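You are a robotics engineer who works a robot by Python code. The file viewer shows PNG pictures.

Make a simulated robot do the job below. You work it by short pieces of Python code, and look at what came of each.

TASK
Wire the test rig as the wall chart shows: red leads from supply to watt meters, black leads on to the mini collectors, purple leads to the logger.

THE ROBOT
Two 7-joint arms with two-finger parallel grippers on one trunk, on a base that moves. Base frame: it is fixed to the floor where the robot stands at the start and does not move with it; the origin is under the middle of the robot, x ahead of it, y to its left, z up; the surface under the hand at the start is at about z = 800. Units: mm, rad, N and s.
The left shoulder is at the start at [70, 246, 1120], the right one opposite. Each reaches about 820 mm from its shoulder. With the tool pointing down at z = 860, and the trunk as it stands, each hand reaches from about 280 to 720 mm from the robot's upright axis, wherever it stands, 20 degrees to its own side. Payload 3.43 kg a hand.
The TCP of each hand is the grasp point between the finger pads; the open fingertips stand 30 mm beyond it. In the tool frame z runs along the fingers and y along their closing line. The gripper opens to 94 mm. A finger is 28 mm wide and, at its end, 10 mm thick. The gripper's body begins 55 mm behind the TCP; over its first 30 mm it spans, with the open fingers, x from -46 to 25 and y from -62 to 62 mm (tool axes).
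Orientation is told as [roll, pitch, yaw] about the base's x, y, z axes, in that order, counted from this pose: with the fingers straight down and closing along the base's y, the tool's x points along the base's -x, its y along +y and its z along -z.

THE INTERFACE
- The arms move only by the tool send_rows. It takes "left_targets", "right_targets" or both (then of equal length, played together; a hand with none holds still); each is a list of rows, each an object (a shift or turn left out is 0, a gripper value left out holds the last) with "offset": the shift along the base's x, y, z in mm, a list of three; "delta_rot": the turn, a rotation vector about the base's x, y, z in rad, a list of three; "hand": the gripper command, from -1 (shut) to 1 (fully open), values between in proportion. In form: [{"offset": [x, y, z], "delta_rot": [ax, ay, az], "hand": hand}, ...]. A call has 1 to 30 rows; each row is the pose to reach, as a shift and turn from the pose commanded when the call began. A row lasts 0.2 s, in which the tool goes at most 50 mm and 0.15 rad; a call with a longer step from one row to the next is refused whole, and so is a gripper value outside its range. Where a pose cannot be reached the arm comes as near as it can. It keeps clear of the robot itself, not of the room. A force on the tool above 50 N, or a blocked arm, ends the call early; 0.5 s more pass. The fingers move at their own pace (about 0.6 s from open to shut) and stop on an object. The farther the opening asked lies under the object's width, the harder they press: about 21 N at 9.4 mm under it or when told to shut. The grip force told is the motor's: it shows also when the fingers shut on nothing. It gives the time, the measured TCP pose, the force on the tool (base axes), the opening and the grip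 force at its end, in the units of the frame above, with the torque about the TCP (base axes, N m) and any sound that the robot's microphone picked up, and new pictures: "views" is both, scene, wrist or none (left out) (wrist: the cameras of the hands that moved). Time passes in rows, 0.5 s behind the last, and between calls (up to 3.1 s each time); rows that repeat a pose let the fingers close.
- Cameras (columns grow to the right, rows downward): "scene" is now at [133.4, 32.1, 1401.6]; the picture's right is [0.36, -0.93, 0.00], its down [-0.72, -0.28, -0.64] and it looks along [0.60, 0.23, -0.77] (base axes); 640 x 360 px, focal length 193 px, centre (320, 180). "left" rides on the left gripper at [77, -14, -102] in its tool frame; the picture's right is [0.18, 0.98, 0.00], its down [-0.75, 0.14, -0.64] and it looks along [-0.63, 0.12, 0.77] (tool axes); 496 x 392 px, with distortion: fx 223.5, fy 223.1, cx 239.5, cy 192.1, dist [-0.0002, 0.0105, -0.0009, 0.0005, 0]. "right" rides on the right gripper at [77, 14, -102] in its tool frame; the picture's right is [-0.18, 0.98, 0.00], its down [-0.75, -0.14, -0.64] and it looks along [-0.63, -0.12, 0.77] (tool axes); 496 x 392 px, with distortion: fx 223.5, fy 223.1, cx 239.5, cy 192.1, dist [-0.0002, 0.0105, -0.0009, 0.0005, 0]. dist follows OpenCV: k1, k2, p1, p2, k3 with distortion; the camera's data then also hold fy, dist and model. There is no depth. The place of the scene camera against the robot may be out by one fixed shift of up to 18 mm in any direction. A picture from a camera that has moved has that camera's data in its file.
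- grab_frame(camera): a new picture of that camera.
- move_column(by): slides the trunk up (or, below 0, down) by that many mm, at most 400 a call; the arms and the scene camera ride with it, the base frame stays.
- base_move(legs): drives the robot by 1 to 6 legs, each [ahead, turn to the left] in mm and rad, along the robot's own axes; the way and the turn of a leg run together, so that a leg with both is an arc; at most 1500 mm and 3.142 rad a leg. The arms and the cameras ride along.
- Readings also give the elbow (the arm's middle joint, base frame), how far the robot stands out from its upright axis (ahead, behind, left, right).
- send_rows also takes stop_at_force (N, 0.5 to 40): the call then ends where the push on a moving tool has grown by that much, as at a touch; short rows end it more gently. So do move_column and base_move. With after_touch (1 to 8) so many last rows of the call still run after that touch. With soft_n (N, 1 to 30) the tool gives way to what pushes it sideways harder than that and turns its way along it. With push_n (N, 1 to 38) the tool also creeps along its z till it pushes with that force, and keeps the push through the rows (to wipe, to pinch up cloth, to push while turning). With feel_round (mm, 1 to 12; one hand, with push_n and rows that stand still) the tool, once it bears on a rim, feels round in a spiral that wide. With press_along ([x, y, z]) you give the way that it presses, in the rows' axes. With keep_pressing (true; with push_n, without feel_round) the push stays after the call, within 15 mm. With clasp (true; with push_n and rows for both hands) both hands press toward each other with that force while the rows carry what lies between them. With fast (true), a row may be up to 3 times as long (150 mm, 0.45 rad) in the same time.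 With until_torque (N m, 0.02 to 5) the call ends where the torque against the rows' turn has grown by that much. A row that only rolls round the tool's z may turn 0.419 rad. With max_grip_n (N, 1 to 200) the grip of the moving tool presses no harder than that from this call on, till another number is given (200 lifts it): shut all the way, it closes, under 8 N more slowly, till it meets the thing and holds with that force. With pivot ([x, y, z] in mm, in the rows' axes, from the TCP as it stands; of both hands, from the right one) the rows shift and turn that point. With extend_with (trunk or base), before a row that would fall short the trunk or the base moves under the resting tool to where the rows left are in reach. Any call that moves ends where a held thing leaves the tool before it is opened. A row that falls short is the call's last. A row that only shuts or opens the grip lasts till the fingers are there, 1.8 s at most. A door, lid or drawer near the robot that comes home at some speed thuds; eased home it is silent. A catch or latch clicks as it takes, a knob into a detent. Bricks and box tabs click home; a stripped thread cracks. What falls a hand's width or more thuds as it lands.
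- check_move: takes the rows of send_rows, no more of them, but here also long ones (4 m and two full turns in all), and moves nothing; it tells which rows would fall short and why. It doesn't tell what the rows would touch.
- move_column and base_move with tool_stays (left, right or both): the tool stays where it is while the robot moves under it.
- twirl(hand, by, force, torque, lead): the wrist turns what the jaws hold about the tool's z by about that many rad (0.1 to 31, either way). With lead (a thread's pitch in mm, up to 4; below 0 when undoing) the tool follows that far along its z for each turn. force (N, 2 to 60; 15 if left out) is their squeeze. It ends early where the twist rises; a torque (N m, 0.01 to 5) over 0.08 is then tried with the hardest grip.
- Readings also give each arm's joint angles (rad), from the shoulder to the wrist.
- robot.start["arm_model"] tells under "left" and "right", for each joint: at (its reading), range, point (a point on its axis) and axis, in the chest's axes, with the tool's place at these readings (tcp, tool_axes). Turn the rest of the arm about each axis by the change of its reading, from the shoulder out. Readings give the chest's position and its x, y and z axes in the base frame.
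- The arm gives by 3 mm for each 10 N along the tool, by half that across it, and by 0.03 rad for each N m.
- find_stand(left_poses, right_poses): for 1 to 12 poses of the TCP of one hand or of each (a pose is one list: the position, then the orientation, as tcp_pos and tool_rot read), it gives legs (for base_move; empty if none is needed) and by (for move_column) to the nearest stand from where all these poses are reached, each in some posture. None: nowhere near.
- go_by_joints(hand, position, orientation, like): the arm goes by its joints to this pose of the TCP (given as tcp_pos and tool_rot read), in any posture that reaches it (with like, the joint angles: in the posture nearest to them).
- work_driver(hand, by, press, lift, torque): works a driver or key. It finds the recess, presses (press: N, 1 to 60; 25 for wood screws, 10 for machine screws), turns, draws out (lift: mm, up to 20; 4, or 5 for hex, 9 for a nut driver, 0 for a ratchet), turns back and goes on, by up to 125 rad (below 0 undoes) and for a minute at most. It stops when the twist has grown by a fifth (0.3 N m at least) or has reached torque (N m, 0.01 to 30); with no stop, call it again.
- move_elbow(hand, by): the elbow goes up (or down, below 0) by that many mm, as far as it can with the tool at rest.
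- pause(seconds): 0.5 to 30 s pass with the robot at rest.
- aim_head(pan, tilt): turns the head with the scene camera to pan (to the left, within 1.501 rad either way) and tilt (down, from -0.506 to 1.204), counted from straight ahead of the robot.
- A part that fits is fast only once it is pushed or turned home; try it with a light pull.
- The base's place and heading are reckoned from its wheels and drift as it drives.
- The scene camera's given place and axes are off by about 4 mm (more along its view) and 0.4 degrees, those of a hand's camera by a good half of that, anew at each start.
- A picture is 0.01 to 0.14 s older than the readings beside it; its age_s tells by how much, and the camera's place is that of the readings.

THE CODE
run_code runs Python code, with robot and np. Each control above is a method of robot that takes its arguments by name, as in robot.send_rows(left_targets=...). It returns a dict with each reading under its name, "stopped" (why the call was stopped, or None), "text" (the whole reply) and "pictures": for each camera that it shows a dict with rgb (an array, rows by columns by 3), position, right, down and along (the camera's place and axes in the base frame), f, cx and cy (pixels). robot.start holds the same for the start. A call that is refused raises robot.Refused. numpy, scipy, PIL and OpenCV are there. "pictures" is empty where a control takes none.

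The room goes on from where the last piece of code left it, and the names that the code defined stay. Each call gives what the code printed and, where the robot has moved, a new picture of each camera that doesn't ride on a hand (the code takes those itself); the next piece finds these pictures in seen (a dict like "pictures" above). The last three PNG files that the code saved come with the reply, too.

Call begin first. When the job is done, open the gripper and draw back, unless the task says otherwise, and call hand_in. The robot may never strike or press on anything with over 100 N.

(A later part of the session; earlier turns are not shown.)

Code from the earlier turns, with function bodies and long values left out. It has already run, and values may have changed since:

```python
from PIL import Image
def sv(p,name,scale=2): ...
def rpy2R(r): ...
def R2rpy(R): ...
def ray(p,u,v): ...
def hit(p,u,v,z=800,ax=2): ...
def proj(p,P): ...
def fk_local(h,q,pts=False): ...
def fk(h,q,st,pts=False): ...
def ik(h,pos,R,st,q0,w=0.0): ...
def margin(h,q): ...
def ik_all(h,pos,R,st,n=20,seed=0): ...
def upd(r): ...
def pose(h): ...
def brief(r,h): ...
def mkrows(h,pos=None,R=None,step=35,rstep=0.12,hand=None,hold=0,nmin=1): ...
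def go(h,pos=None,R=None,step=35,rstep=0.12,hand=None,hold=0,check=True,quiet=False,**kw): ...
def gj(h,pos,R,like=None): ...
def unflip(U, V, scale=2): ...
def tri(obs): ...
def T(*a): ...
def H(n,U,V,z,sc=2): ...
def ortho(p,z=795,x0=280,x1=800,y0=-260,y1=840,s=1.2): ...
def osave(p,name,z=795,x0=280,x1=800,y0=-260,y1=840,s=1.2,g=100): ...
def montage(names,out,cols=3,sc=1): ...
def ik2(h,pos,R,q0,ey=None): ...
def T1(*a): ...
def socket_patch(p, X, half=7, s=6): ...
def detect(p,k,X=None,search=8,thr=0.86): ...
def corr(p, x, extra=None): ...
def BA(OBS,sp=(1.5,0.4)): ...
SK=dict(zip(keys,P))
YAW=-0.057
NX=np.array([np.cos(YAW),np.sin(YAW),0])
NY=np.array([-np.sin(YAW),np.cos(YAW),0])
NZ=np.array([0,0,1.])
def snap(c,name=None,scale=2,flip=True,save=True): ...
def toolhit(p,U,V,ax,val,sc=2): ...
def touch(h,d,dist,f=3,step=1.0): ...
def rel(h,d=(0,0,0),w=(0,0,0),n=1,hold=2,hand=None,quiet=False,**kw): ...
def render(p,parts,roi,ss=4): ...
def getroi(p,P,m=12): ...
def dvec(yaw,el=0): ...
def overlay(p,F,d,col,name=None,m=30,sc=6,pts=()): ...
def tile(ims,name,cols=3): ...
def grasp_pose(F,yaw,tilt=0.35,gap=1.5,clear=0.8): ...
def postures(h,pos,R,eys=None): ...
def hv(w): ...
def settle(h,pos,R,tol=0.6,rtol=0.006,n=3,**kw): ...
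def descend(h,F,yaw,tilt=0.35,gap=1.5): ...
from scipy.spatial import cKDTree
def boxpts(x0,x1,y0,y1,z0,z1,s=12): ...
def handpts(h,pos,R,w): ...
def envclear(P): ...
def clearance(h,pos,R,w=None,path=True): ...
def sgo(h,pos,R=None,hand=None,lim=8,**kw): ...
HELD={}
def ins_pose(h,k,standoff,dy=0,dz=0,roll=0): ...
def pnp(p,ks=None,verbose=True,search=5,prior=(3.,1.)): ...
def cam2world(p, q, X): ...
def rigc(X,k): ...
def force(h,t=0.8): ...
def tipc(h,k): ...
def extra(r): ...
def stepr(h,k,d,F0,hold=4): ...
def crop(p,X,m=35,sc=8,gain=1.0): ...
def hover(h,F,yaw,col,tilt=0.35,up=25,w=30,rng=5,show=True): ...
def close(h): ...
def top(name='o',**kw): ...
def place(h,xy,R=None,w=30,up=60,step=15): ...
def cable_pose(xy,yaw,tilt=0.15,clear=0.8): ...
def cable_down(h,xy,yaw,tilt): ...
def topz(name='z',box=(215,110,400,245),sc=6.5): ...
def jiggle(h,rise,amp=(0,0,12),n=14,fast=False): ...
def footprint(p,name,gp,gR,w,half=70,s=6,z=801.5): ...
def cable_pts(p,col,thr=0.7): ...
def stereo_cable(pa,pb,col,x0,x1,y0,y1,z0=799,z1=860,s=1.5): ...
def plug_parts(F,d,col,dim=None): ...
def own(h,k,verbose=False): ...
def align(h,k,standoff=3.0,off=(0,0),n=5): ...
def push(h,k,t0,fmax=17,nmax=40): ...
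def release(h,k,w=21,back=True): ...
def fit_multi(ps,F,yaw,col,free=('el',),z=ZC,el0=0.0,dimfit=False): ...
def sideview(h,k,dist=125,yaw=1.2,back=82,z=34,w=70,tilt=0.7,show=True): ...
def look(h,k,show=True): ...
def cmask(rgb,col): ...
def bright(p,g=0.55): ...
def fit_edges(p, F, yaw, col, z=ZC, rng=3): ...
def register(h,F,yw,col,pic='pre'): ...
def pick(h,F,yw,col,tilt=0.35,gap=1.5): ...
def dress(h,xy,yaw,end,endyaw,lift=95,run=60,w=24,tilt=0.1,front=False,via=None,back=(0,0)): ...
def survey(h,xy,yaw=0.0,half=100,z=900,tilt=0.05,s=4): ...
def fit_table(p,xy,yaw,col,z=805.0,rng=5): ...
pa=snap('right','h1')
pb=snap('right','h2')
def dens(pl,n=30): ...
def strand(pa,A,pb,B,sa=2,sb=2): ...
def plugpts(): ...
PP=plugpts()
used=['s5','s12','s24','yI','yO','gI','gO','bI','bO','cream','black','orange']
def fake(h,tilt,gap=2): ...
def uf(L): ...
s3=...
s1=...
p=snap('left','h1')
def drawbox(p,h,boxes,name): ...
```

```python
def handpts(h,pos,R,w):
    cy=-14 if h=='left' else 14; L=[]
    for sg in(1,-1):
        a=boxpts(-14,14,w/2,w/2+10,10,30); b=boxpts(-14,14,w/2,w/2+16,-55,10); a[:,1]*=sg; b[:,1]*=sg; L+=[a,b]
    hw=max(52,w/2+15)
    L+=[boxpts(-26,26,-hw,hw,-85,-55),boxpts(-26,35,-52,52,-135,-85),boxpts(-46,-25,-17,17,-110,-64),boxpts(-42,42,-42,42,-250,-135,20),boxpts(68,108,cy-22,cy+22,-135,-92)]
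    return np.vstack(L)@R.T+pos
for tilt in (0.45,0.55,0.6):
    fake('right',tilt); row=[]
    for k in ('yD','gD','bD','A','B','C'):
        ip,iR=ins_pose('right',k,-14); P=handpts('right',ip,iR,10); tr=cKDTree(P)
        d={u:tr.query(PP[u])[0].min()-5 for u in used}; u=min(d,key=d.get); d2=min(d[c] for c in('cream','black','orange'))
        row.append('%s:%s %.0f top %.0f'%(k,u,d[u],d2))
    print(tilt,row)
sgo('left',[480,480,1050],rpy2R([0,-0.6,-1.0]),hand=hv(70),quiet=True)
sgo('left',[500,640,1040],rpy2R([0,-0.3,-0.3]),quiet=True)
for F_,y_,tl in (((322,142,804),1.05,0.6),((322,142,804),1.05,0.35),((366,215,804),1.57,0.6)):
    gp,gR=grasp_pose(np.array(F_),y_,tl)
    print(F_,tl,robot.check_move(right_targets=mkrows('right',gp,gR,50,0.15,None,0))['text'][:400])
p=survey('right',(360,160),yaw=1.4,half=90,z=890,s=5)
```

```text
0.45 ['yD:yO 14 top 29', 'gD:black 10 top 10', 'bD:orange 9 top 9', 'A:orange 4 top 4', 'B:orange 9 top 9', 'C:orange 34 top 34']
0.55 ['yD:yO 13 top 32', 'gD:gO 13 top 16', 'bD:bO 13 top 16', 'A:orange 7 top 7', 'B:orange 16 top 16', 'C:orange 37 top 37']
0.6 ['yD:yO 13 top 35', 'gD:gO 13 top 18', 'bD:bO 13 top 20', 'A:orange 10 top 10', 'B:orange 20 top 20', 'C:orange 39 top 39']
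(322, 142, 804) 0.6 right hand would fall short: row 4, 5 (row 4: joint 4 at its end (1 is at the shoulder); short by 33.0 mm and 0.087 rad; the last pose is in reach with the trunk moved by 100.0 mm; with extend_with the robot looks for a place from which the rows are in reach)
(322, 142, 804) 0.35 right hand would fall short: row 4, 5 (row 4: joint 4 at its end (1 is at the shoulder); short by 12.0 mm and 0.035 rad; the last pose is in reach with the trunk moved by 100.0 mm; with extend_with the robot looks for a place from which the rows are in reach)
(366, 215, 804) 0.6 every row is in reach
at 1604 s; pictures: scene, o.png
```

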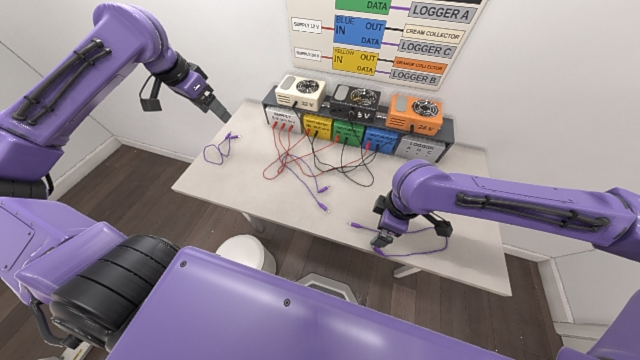

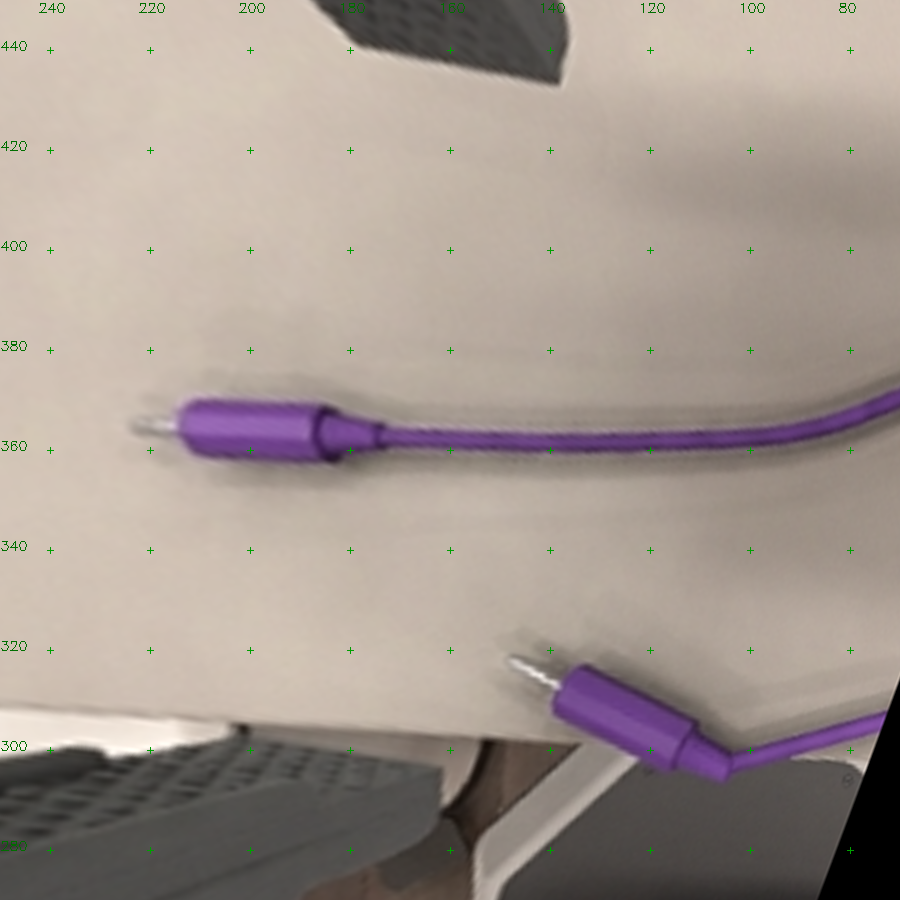

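```python
F,yw,q=fit_table(p,np.array([313.,137.]),1.1,'purple',z=804,rng=5); print(F,yw,q)
gp,gR=grasp_pose(F,yw,0.08,gap=0.0); print(gp)
print(robot.check_move(right_targets=mkrows('right',gp,gR,50,0.15,None,0))['text'][:400])
F,yw=hover('right',F,yw,'purple',tilt=0.08,w=28,up=22)
```

```text
[311.677 135.298 804.   ] 1.1074270253329372 1.07
[304.368 120.67  831.823]
every row is in reach
Traceback (most recent call last):
  File "code138", line 4, in <module>
    F,yw=hover('right',F,yw,'purple',tilt=0.08,w=28,up=22)
         ~~~~~^^^^^^^^^^^^^^^^^^^^^^^^^^^^^^^^^^^^^^^^^^^^
  File "code34", line 4, in hover
    sgo(h,gp+[0,0,up],gR,hand=hv(w),hold=2)
    ~~~^^^^^^^^^^^^^^^^^^^^^^^^^^^^^^^^^^^^
  File "code26", line 29, in sgo
    return go(h,pos,R,hand=hand,**kw)
  File "code4", line 29, in go
    if 'short' in t: raise RuntimeError(t)
                     ^^^^^^^^^^^^^^^^^^^^^
RuntimeError: right hand would fall short: row 3, 4, 5 (row 3: joint 4 at its end (1 is at the shoulder); short by 8.0 mm and 0.035 rad; the last pose is in reach with the trunk moved by 50.0 mm; with extend_with the robot looks for a place from which the rows are in reach)
at 1604 s; pictures: scene
```

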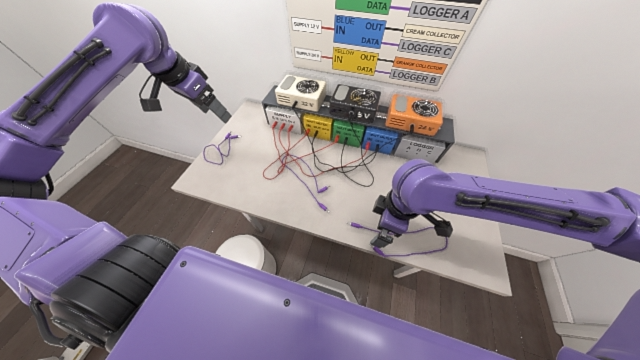

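```python
c=F[:2]-dvec(yw)[:2]*8
for tl in (-0.1,-0.2,-0.3):
    gp,gR=cable_pose(c,yw,tl)
    print(tl,gp,robot.check_move(right_targets=mkrows('right',gp+[0,0,25],gR,50,0.15,None,0))['text'][:200])
gp,gR=cable_pose(c,yw,-0.2)
sgo('right',gp+[0,0,22],gR,hand=hv(28),hold=2)
p=snap('right','h1'); osave(p,'o',z=804,x0=260,x1=360,y0=80,y1=180,s=7,g=10); footprint(p,'o',gp,gR,28)
```

```text
-0.1 [307.662 127.261 832.048] every row is in reach
-0.2 [309.014 129.967 832.983] every row is in reach
-0.3 [310.356 132.654 833.597] every row is in reach
right pos [307.2, 130.7, 856.9] rot [0.0, 0.204, 1.11] F [0.3, -0.1, 0.4] M [-0.03, 0.0, 0.02] w 28.0 gf 0.1 q [ 1.87  0.56  1.18  2.34 -0.92 -1.68  1.05] | None ["right joints allow a turn about the tool's z of: [3.142, -4.712]"]
at 1606 s; pictures: scene, h1.png, o.png
```

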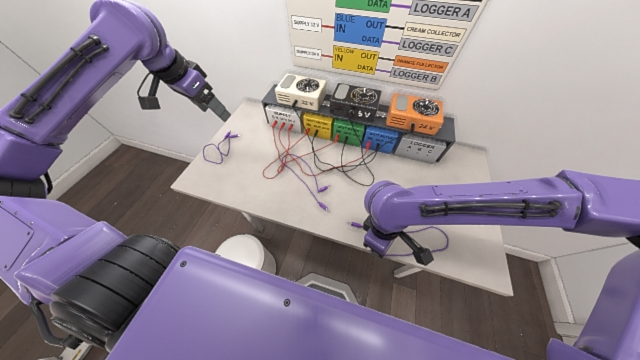

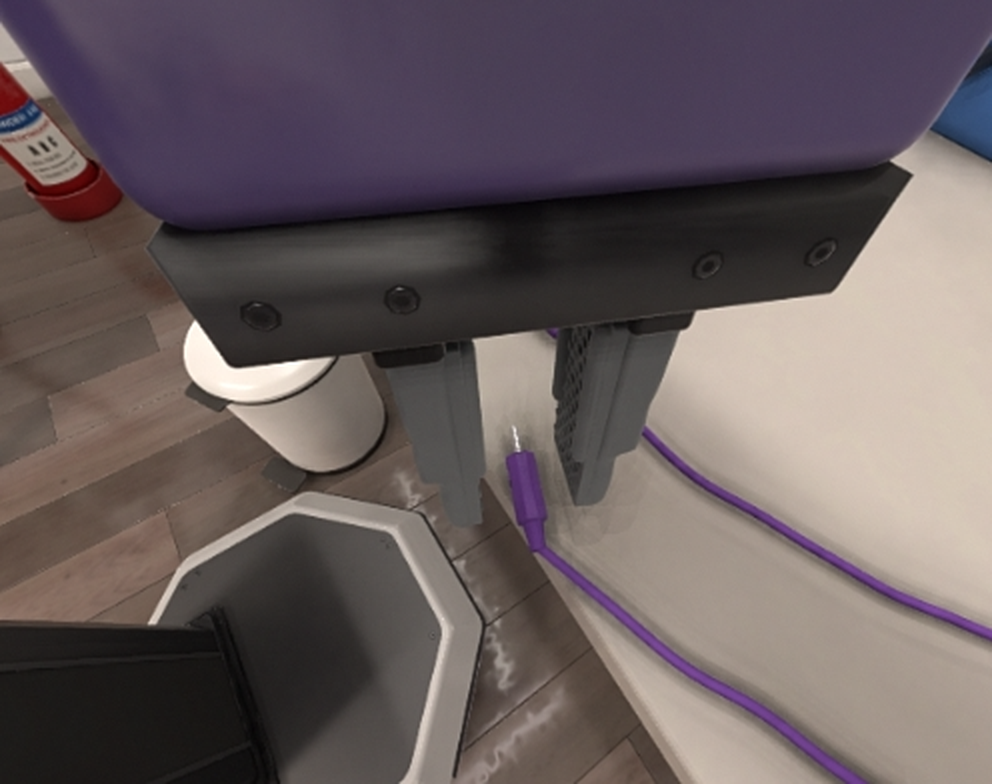

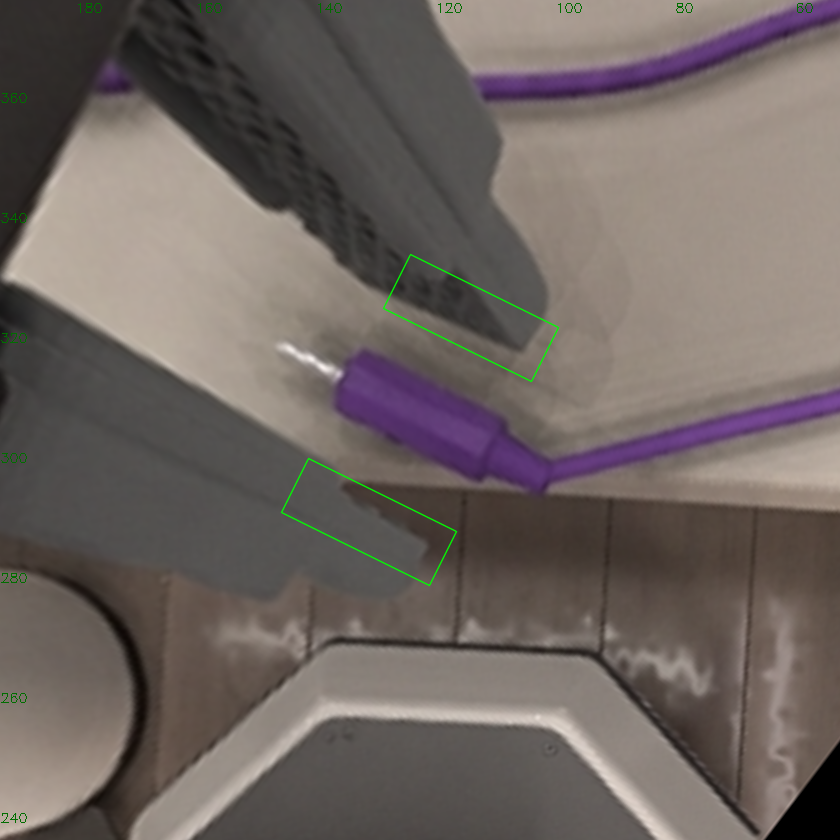

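```python
h='right'
c=F[:2]-dvec(yw)[:2]*10
cable_down(h,c,yw,-0.1); rel(h,[0,0,1.2],hold=2,quiet=True); close(h)
rel(h,[18,10,25],n=4,quiet=True)
sgo(h,[400,140,862],rpy2R([0,0.1,1.0]),step=12,quiet=True,stop_at_force=4)
sgo(h,[455,135,845],rpy2R([0,0.1,0.6]),step=12,quiet=True,stop_at_force=4)
p=snap(h,'h1'); top()
```

```text
low z 799.585167871288 [ 1.932  0.728 -1.248]
grip 10.2 21.4 [0.0, 1.5, -0.9]
at 1619 s; pictures: scene, h1.png, o.png
```

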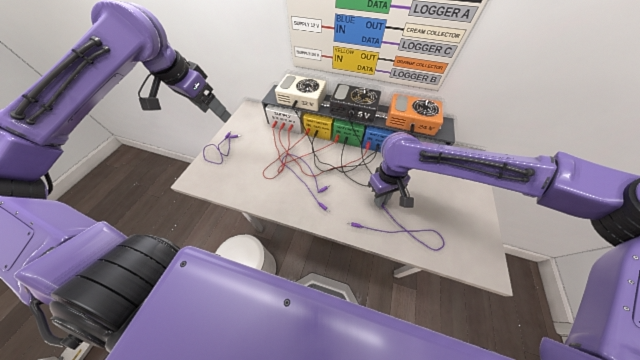

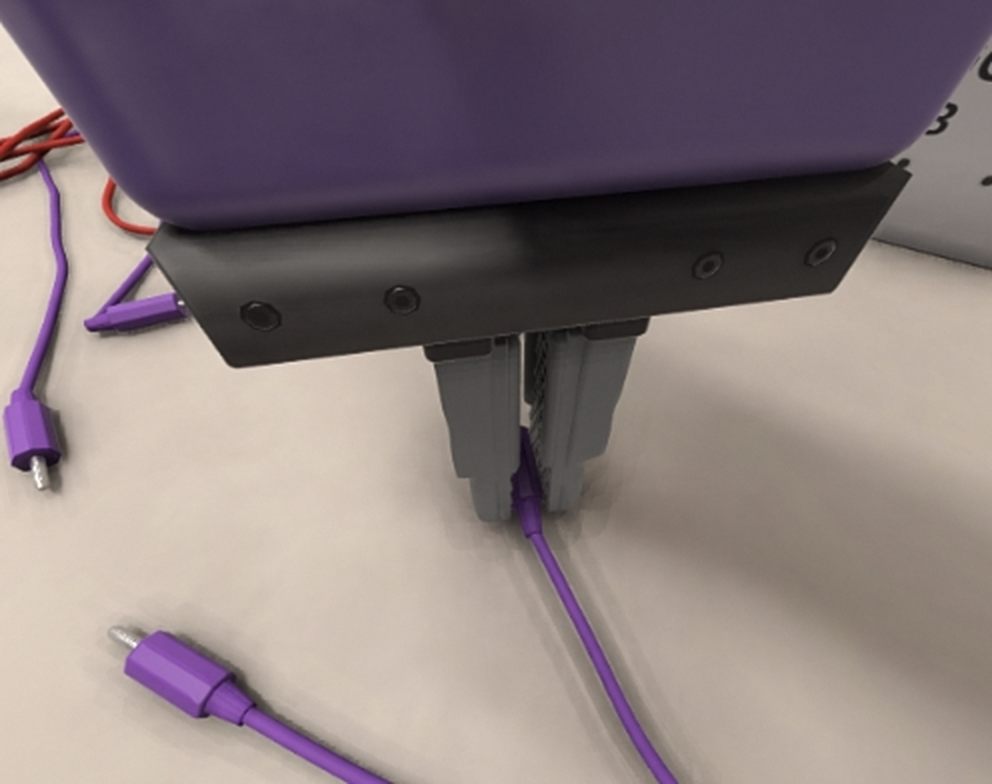

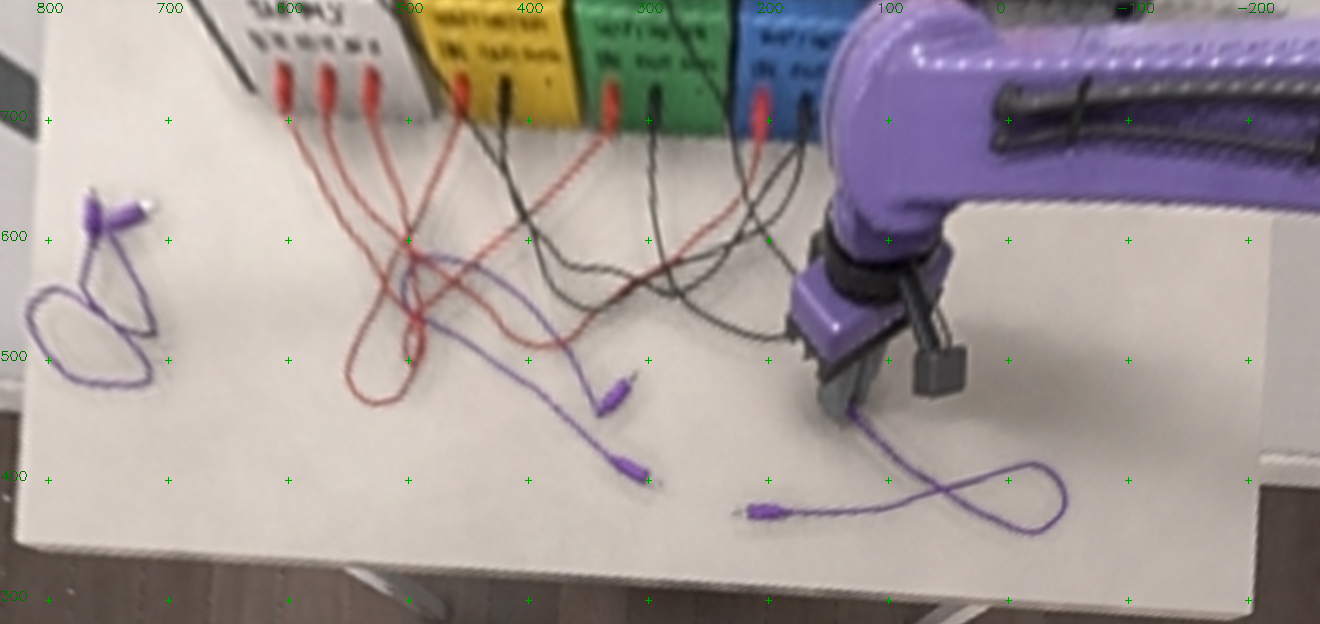

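```python
pp,RR=pose(h)
place(h,pp[:2],w=26,up=30)
F0_=pp+RR@[0,0,30]+dvec(0.6)*8; F0_[2]=804
F,yw=hover(h,F0_,0.6,'purple',tilt=0.35,w=28,rng=8)
```

```text
right pos [456.8, 134.3, 862.7] rot [0.001, 0.1, 0.6] F [0.3, -0.3, 0.3] M [-0.05, 0.02, -0.03] w 26.1 gf 0.0 q [ 1.83  0.54  1.18  1.87 -0.88 -1.61  1.09] | None ["right joints allow a turn about the tool's z of: [2.967, -4.712]"]
right pos [439.4, 125.3, 859.6] rot [-0.007, -0.354, 0.596] F [-0.6, -0.2, 0.6] M [-0.01, -0.01, 0.01] w 28.1 gf 0.0 q [ 1.82  0.85  1.18  2.27 -1.51 -1.25  1.2 ] | None ["right joints allow a turn about the tool's z of: [1.745, -4.189]"]
fit [463.522 142.142 804.   ] 0.585 1.04
at 1625 s; pictures: scene, hov.png, fit.png
```

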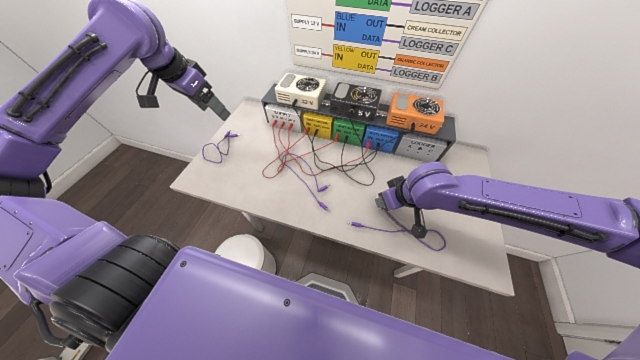

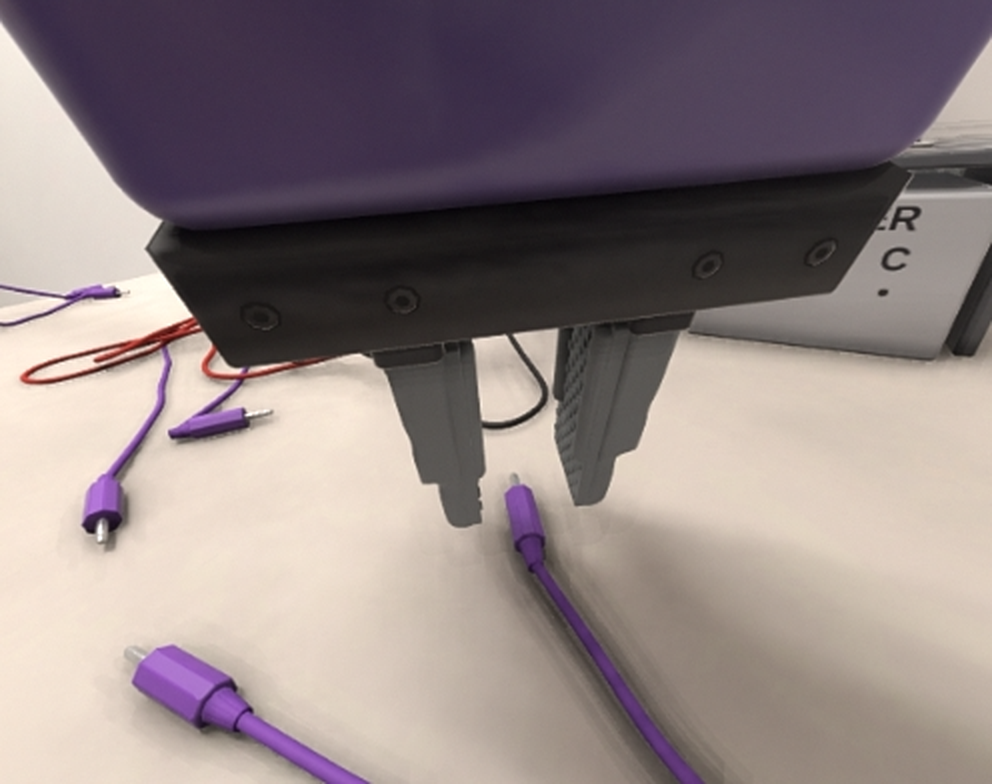

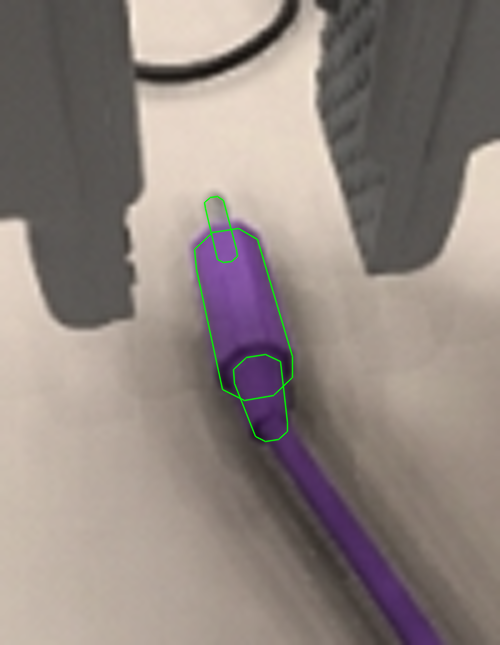

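```python
k='C'
pick(h,F,yw,'purple',tilt=0.35,gap=2.0)
rel(h,[0,0,55],n=4,quiet=True,hold=0)
ip,iR=ins_pose(h,k,50); sgo(h,ip+[0,0,15],iR,step=20,quiet=True,stop_at_force=3)
ip,iR=ins_pose(h,k,12); r=sgo(h,ip,iR,step=12,hold=2,stop_at_force=3)
print(own(h,k,verbose=True),tipc(h,k))
p=snap(h,'h1'); top()
```

```text
err [ 0.68   0.316 -0.682]
right pos [441.2, 127.7, 833.3] rot [0.0, -0.354, 0.581] F [-0.9, 0.7, 0.1] M [0.04, 0.0, -0.01] w 28.0 gf 0.1 q [ 1.77  0.83  1.15  2.25 -1.59 -1.22  1.23] | stopped in row 11 (right hand): the force on the tool changed by as much as was asked; the commanded pose now lies on the row's line, as far along as the tool got ["right joints allow a turn about the tool's z of: [1.745, -4.189]", "stopped in row 11 (right hand): the force on the tool changed by as much as was asked; the commanded pose now lies on the row's line, as far along as the tool got"]
corner z 800.3070560593835 xy err [-1.12  -0.384]
grip 10.1 20.8 [-0.1, -0.8, -0.7]
plug in tool [-13.645  -0.111  35.952] [-0.938  0.009  0.347] 0.92 gap 1.7
right pos [611.8, -1.8, 866.7] rot [-0.001, -0.356, -0.057] F [-0.2, -0.6, 0.2] M [0.0, -0.02, -0.01] w 10.1 gf 21.0 q [ 1.81  0.79  1.16  1.68 -1.36 -1.29  1.31] | None ["right joints allow a turn about the tool's z of: [1.745, -4.363]"]
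pnp right ['bD', 'A', 'B'] [ 0.41 -0.7   0.5  -0.01 -0.29  0.59] max px 0.05
[-10.84   -0.786  -0.991] [-11.155  -0.641  -0.38 ]
at 1644 s; pictures: scene, grip.png, h1.png, o.png
```

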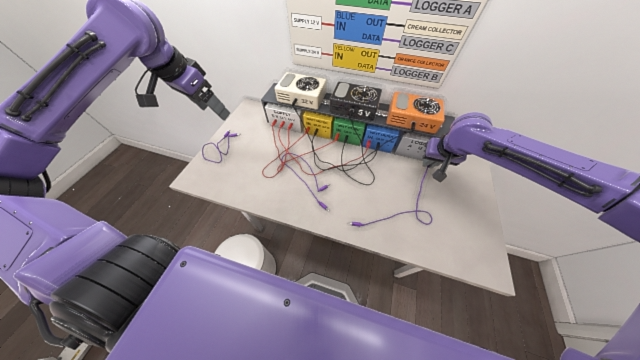

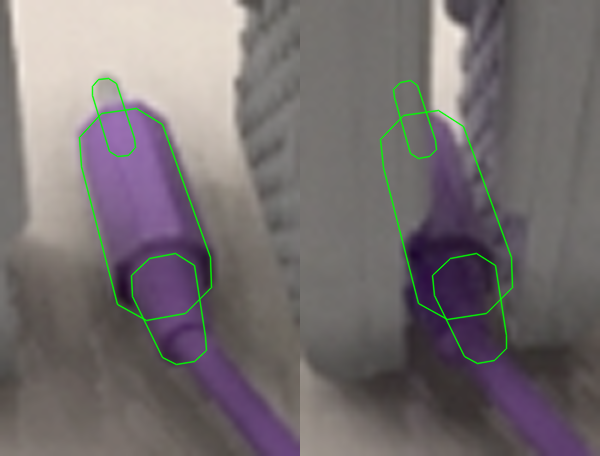

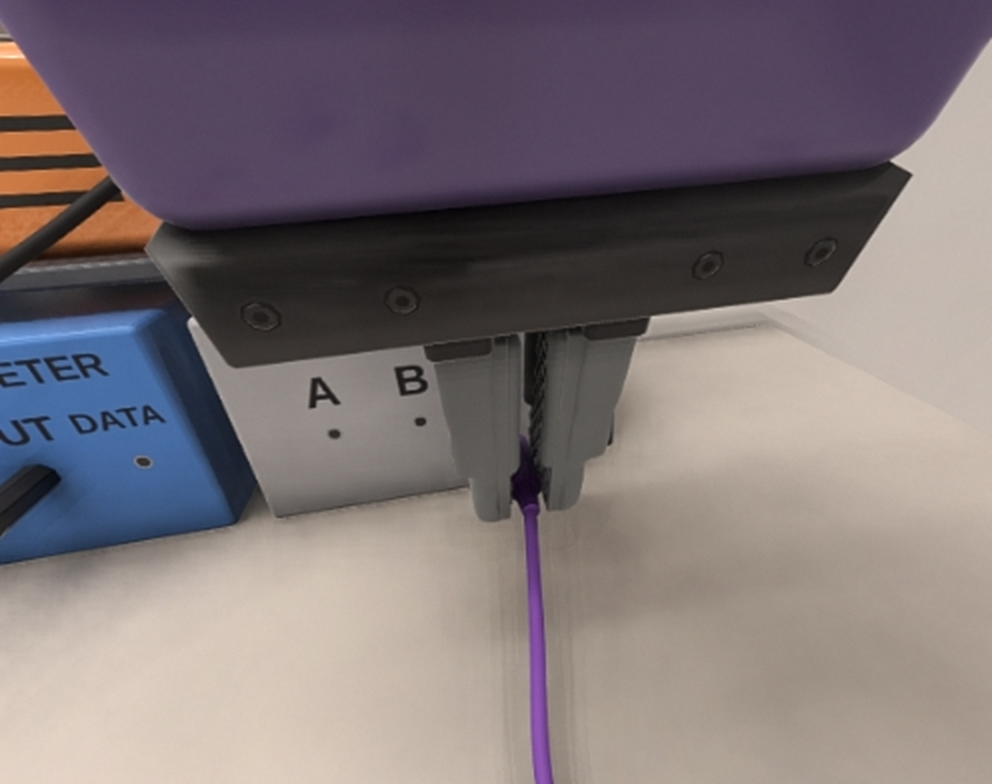

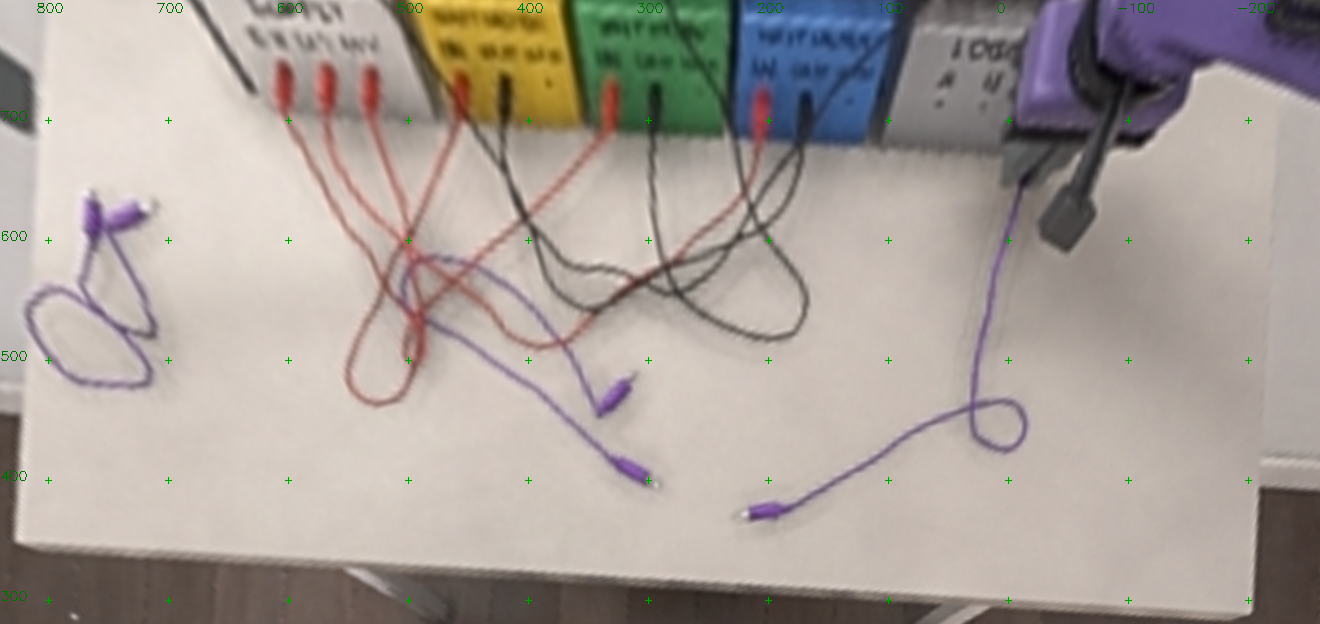

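```python
STR=np.vstack([dens(s1[:,:3],5),dens(s3[:,:3],5),dens([SK['orange']-NX*37,s1[0,:3]],5),dens([SK['black']-NX*37,s3[0,:3]],5)])
def svpose(h,k,dist,yaw,back,z,tilt):
    sg=1 if h=='right' else -1
    return SK[k]-NX*back+NY*sg*dist+NZ*z, rpy2R([0,-tilt,-sg*yaw+YAW])
for a in ((135,1.2,82,34,0.7),(105,1.2,95,30,0.7),(100,1.1,115,30,0.7),(110,1.0,135,30,0.7),(100,1.1,115,30,0.5)):
    tp,tR=svpose('right','C',*a); P=handpts('left',tp,tR,70)
    print(a,cKDTree(P).query(STR)[0].min().round(),clearance('left',tp,tR,70,path=False),robot.check_move(left_targets=mkrows('left',tp,tR,50,0.15,None,0)[-30:])['text'][:100])
```

```text
(135, 1.2, 82, 34, 0.7) 3.0 {'table': 40.2, 'rig': 28.3, 'coll': 45.3, 'wall': 178.0, 'other': 66.0} every row is in reach
(105, 1.2, 95, 30, 0.7) 8.0 {'table': 36.2, 'rig': 41.3, 'coll': 58.3, 'wall': 191.0, 'other': 53.0} every row is in reach
(100, 1.1, 115, 30, 0.7) 28.0 {'table': 36.2, 'rig': 61.3, 'coll': 78.3, 'wall': 211.0, 'other': 48.0} every row is in reach
(110, 1.0, 135, 30, 0.7) 42.0 {'table': 36.2, 'rig': 80.9, 'coll': 97.9, 'wall': 231.0, 'other': 54.0} every row is in reach
(100, 1.1, 115, 30, 0.5) 29.0 {'table': 35.1, 'rig': 61.8, 'coll': 78.8, 'wall': 212.0, 'other': 33.0} every row is in reach
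at 1644 s; pictures: scene
```

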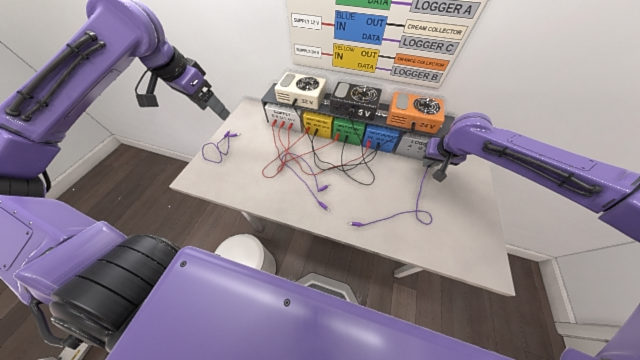

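```python
tp,tR=svpose('right','C',100,1.1,113,30,0.7)
sgo('left',[480,300,1000],rpy2R([0,-0.6,-1.0]),hand=hv(70),quiet=True)
sgo('left',tp+[-60,30,50],tR,quiet=True)
sgo('left',tp,tR,hold=2,quiet=True,stop_at_force=4)
look(h,k)
```

```text
pnp right ['bD', 'A', 'B'] [ 0.43 -0.93  0.44 -0.05 -0.32  0.51] max px 0.04
pnp left ['bD', 'C'] [ 0.21 -1.73 -0.33 -0.93 -0.21  0.53] max px 0.01
own [-10.639  -0.921  -1.075] arm [-10.85   -0.724  -0.48 ]
at 1653 s; pictures: scene, side.png, m.png
```

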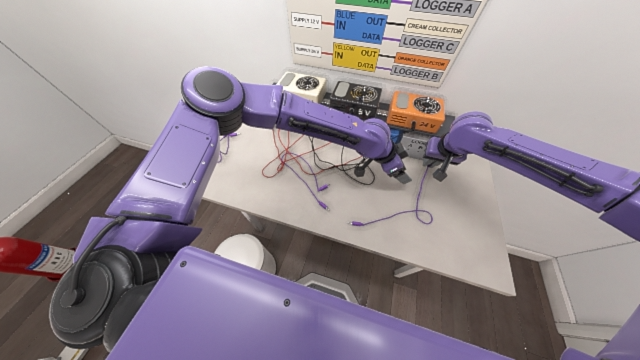

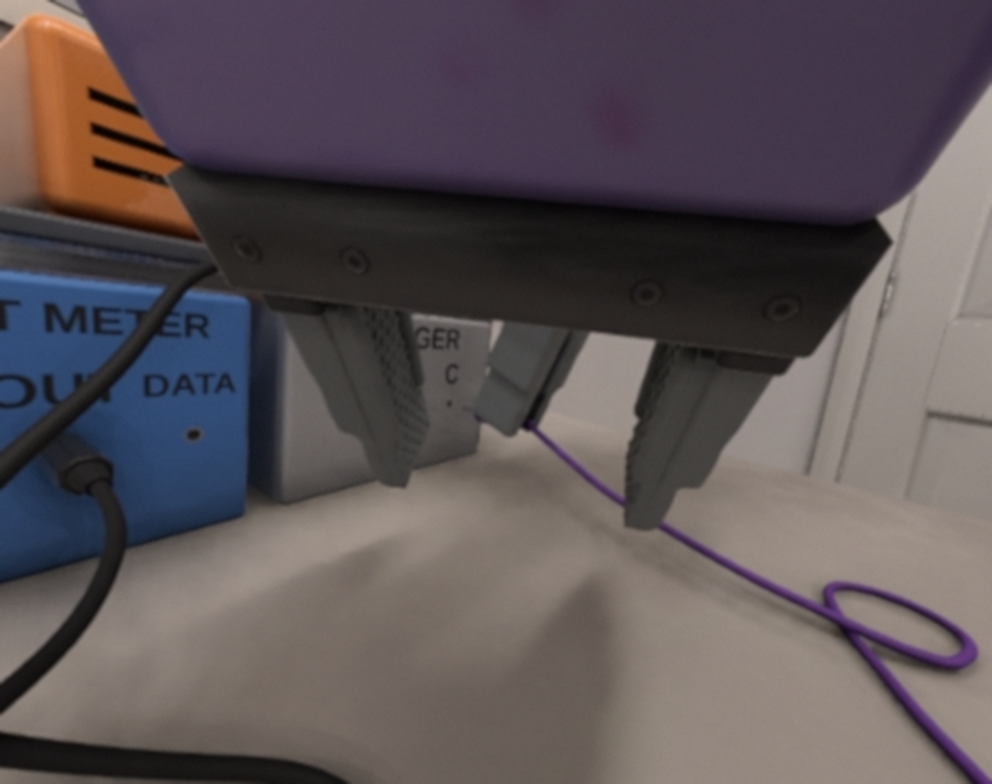

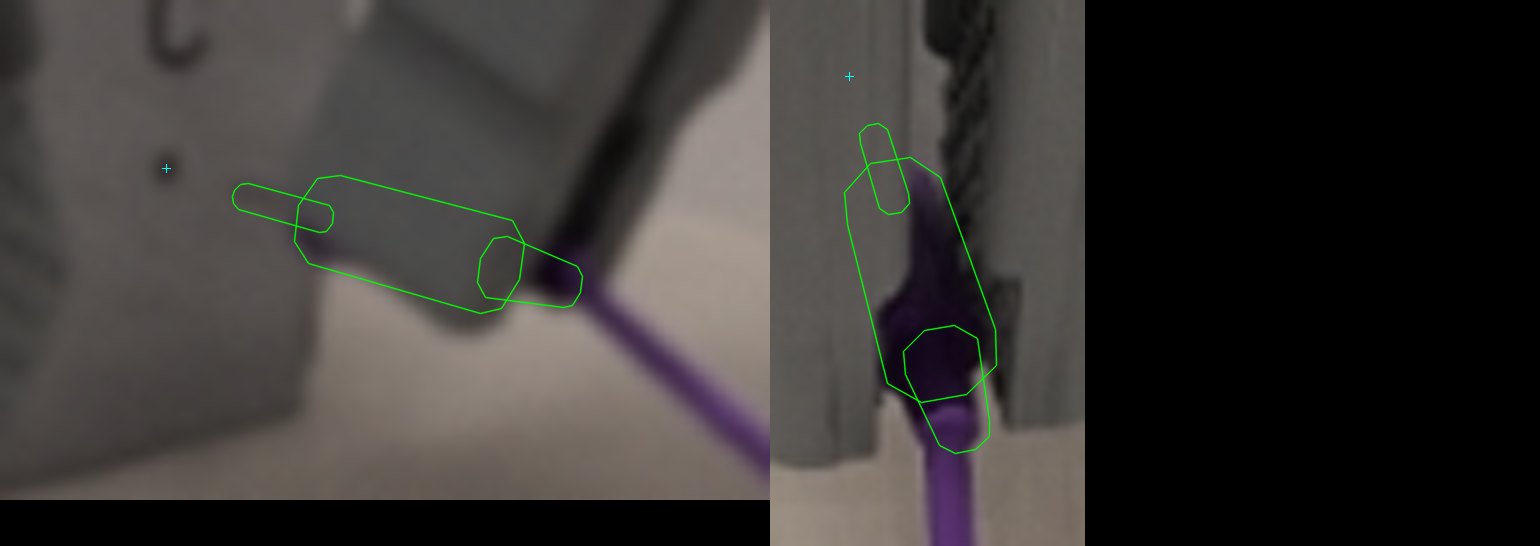

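```python
t=align(h,k,standoff=2.5,off=(0,0),n=7); ok=push(h,k,own(h,k))
if ok: release(h,k,w=20)
p=snap('left','h1')
```

```text
pnp right ['bD', 'A', 'B'] [ 0.45 -0.89  0.51 -0.07 -0.31  0.5 ] max px 0.04
own [-10.65  -0.94  -1.08] arm [-10.85  -0.72  -0.48]
own [-5.15 -0.18 -0.53] arm [-4.47 -0.26 -0.28]
own [-1.32 -0.43 -1.28] arm [-1.52 -0.99  0.12]
own [-1.35 -0.48 -1.3 ] arm [-1.52 -0.99  0.12]
own [-3.23 -3.3   0.14] arm [-3.98 -3.44  0.62]
own [-1.78 -1.26  0.33] arm [-2.3  -1.34  0.32]
own [-3.78 -1.14 -2.31] arm [-3.43 -0.9  -0.88]
-0.6,-2.8,-1.5:f0.4,-0.1,0.2 | -0.8,-2.9,-1.7:f0.1,-0.5,-0.2 | 1.2,-2.5,-1.4:f0.5,-0.2,0.2 | 1.2,-2.6,-1.4:f0.4,-0.0,0.4 | 1.4,-1.6,0.0:f-1.5,0.2,-1.4 | 1.9,-1.7,0.0:f-1.8,-0.7,-0.4 | 4.0,-2.0,-1.5:f-3.3,-0.0,0.1 | 4.0,-2.0,-1.5:f-3.5,-0.1,-0.5 | 5.0,-2.0,-0.3:f-2.3,-0.1,-0.3 | 5.5,-2.0,-0.3:f-2.3,0.5,-0.5 | 6.9,-3.3,-2.2:f-4.2,0.2,0.8 | 7.2,-3.4,-2.1:f-5.5,-0.1,-0.3 | 8.3,-2.7,-2.3:f-6.9,-0.4,-0.1 | 8.6,-2.7,-2.2:f-7.7,0.4,-0.6 | 11.4,-2.4,-2.2:f-8.5,-0.1,-0.4 | 11.9,-2.3,-2.2:f-8.0,-0.6,-0.1 | 12.9,-3.0,-1.8:f-8.0,-0.2,0.6['heard: snap'] | 13.3,-2.5,-1.7:f-7.6,-0.4,0.0 | 13.5,-2.6,-1.7:f-9.1,0.4,0.5 | 13.5,-2.4,-1.7:f-11.0,0.5,0.0 | 13.5,-2.4,-1.8:f-13.8,-0.4,-0.4 | 13.5,-2.4,-1.8:f-16.3,-0.3,0.7
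own now [14.9  -1.93 -2.55] snap True w 10.1
pull test 14.1:f-7.9,-0.4,1.0 | 14.1:f-1.3,-0.1,-0.2 | 14.0:f3.8,1.4,0.4 | 14.1:f0.1
at 1693 s; pictures: scene, h1.png
```

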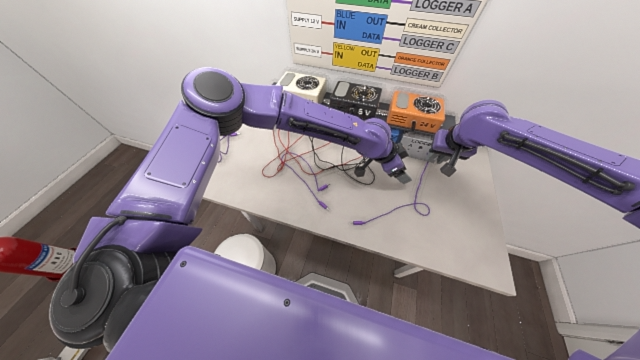

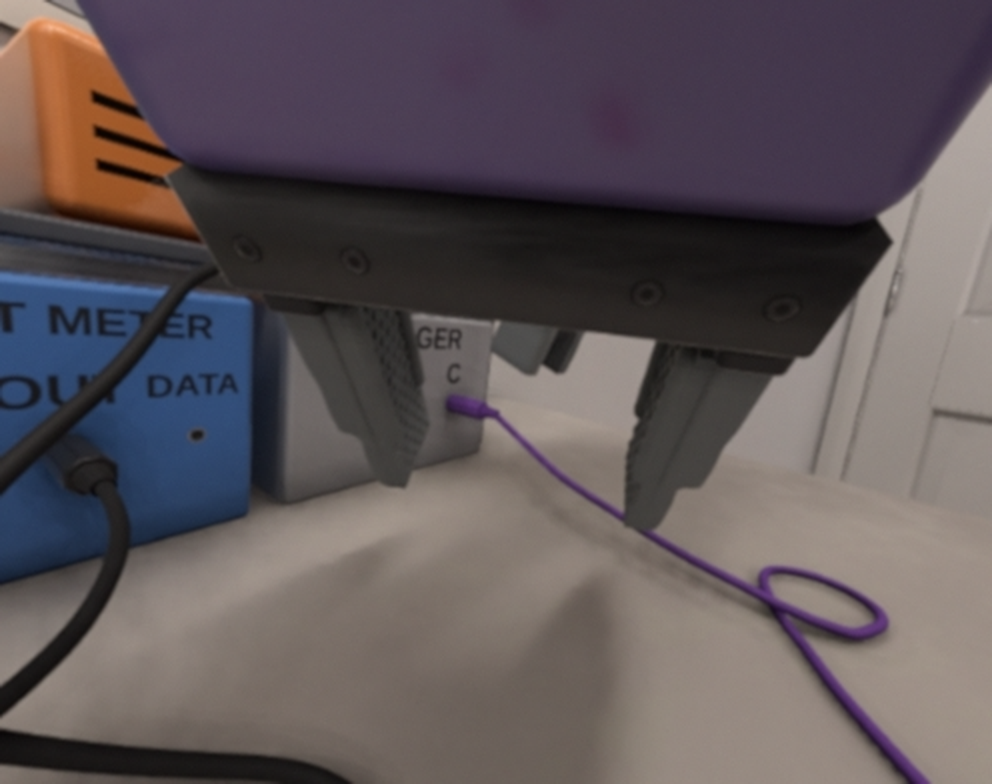

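```python
sgo('left',tp+[-60,30,60],tR,quiet=True)
sgo('left',[480,330,1010],rpy2R([0,-0.6,-1.0]),quiet=True)
sgo('left',[500,640,1040],rpy2R([0,-0.3,-0.3]),quiet=True)
sgo('right',[480,60,930],rpy2R([0,-0.35,0.6]),quiet=True)
p=survey('right',(380,200),yaw=1.6,half=80,z=890,s=5)
```

```text
at 1703 s; pictures: scene, o.png
```

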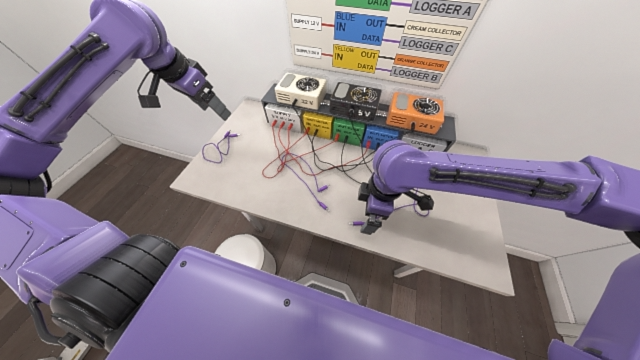

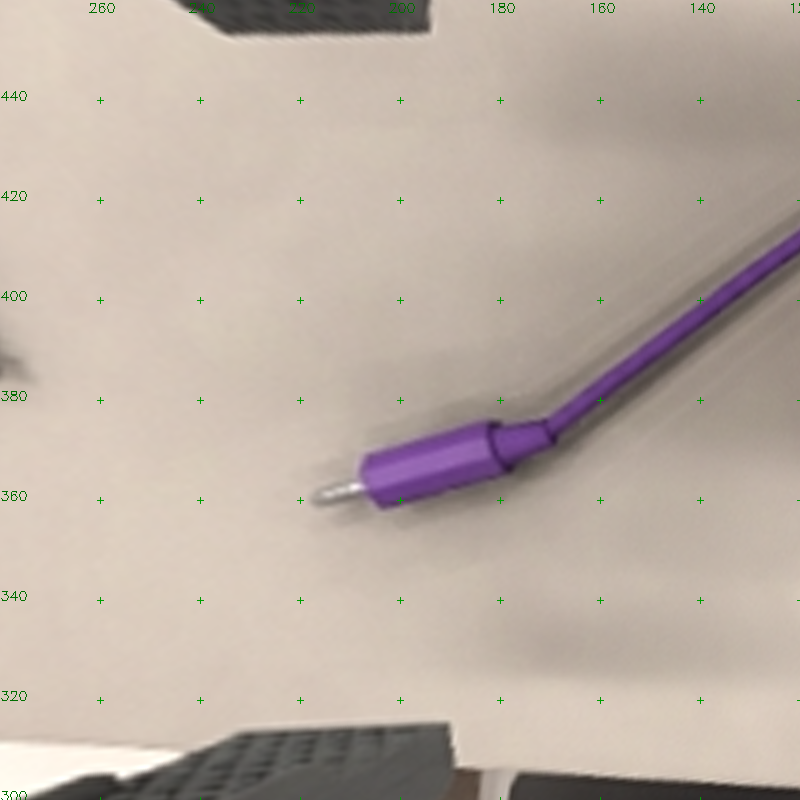

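```python
F,yw=hover(h,np.array([364.,205.,804]),1.85,'purple',tilt=0.55,w=28,rng=5)
pick(h,F,yw,'purple',tilt=0.55,gap=2.0)
```

```text
right pos [373.1, 173.7, 859.5] rot [-0.002, -0.544, 1.848] F [-0.3, -0.4, -0.6] M [0.01, 0.0, 0.0] w 28.4 gf 0.0 q [ 1.46  0.91  1.48  2.22 -1.07 -1.2  -0.35] | None ["right joints allow a turn about the tool's z of: [5.236, -2.793]"]
fit [364.075 201.123 804.   ] 1.857 0.99
err [-0.944  0.586  0.907]
right pos [371.5, 172.8, 832.1] rot [-0.004, -0.549, 1.858] F [0.8, 0.1, 0.0] M [-0.01, 0.02, -0.01] w 28.4 gf 0.4 q [ 1.42  0.91  1.44  2.2  -1.13 -1.15 -0.4 ] | stopped in row 12 (right hand): the force on the tool changed by as much as was asked; the commanded pose now lies on the row's line, as far along as the tool got ["right joints allow a turn about the tool's z of: [5.411, -2.618]", "stopped in row 12 (right hand): the force on the tool changed by as much as was asked; the commanded pose now lies on the row's line, as far along as the tool got"]
corner z 799.2031190378827 xy err [-0.944  0.086]
grip 10.0 21.4 [-0.3, -0.1, 0.3]
plug in tool [-11.736  -1.49   41.061] [-0.853  0.001  0.522] 0.87 gap 3.8
at 1712 s; pictures: scene, hov.png, fit.png, grip.png
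```

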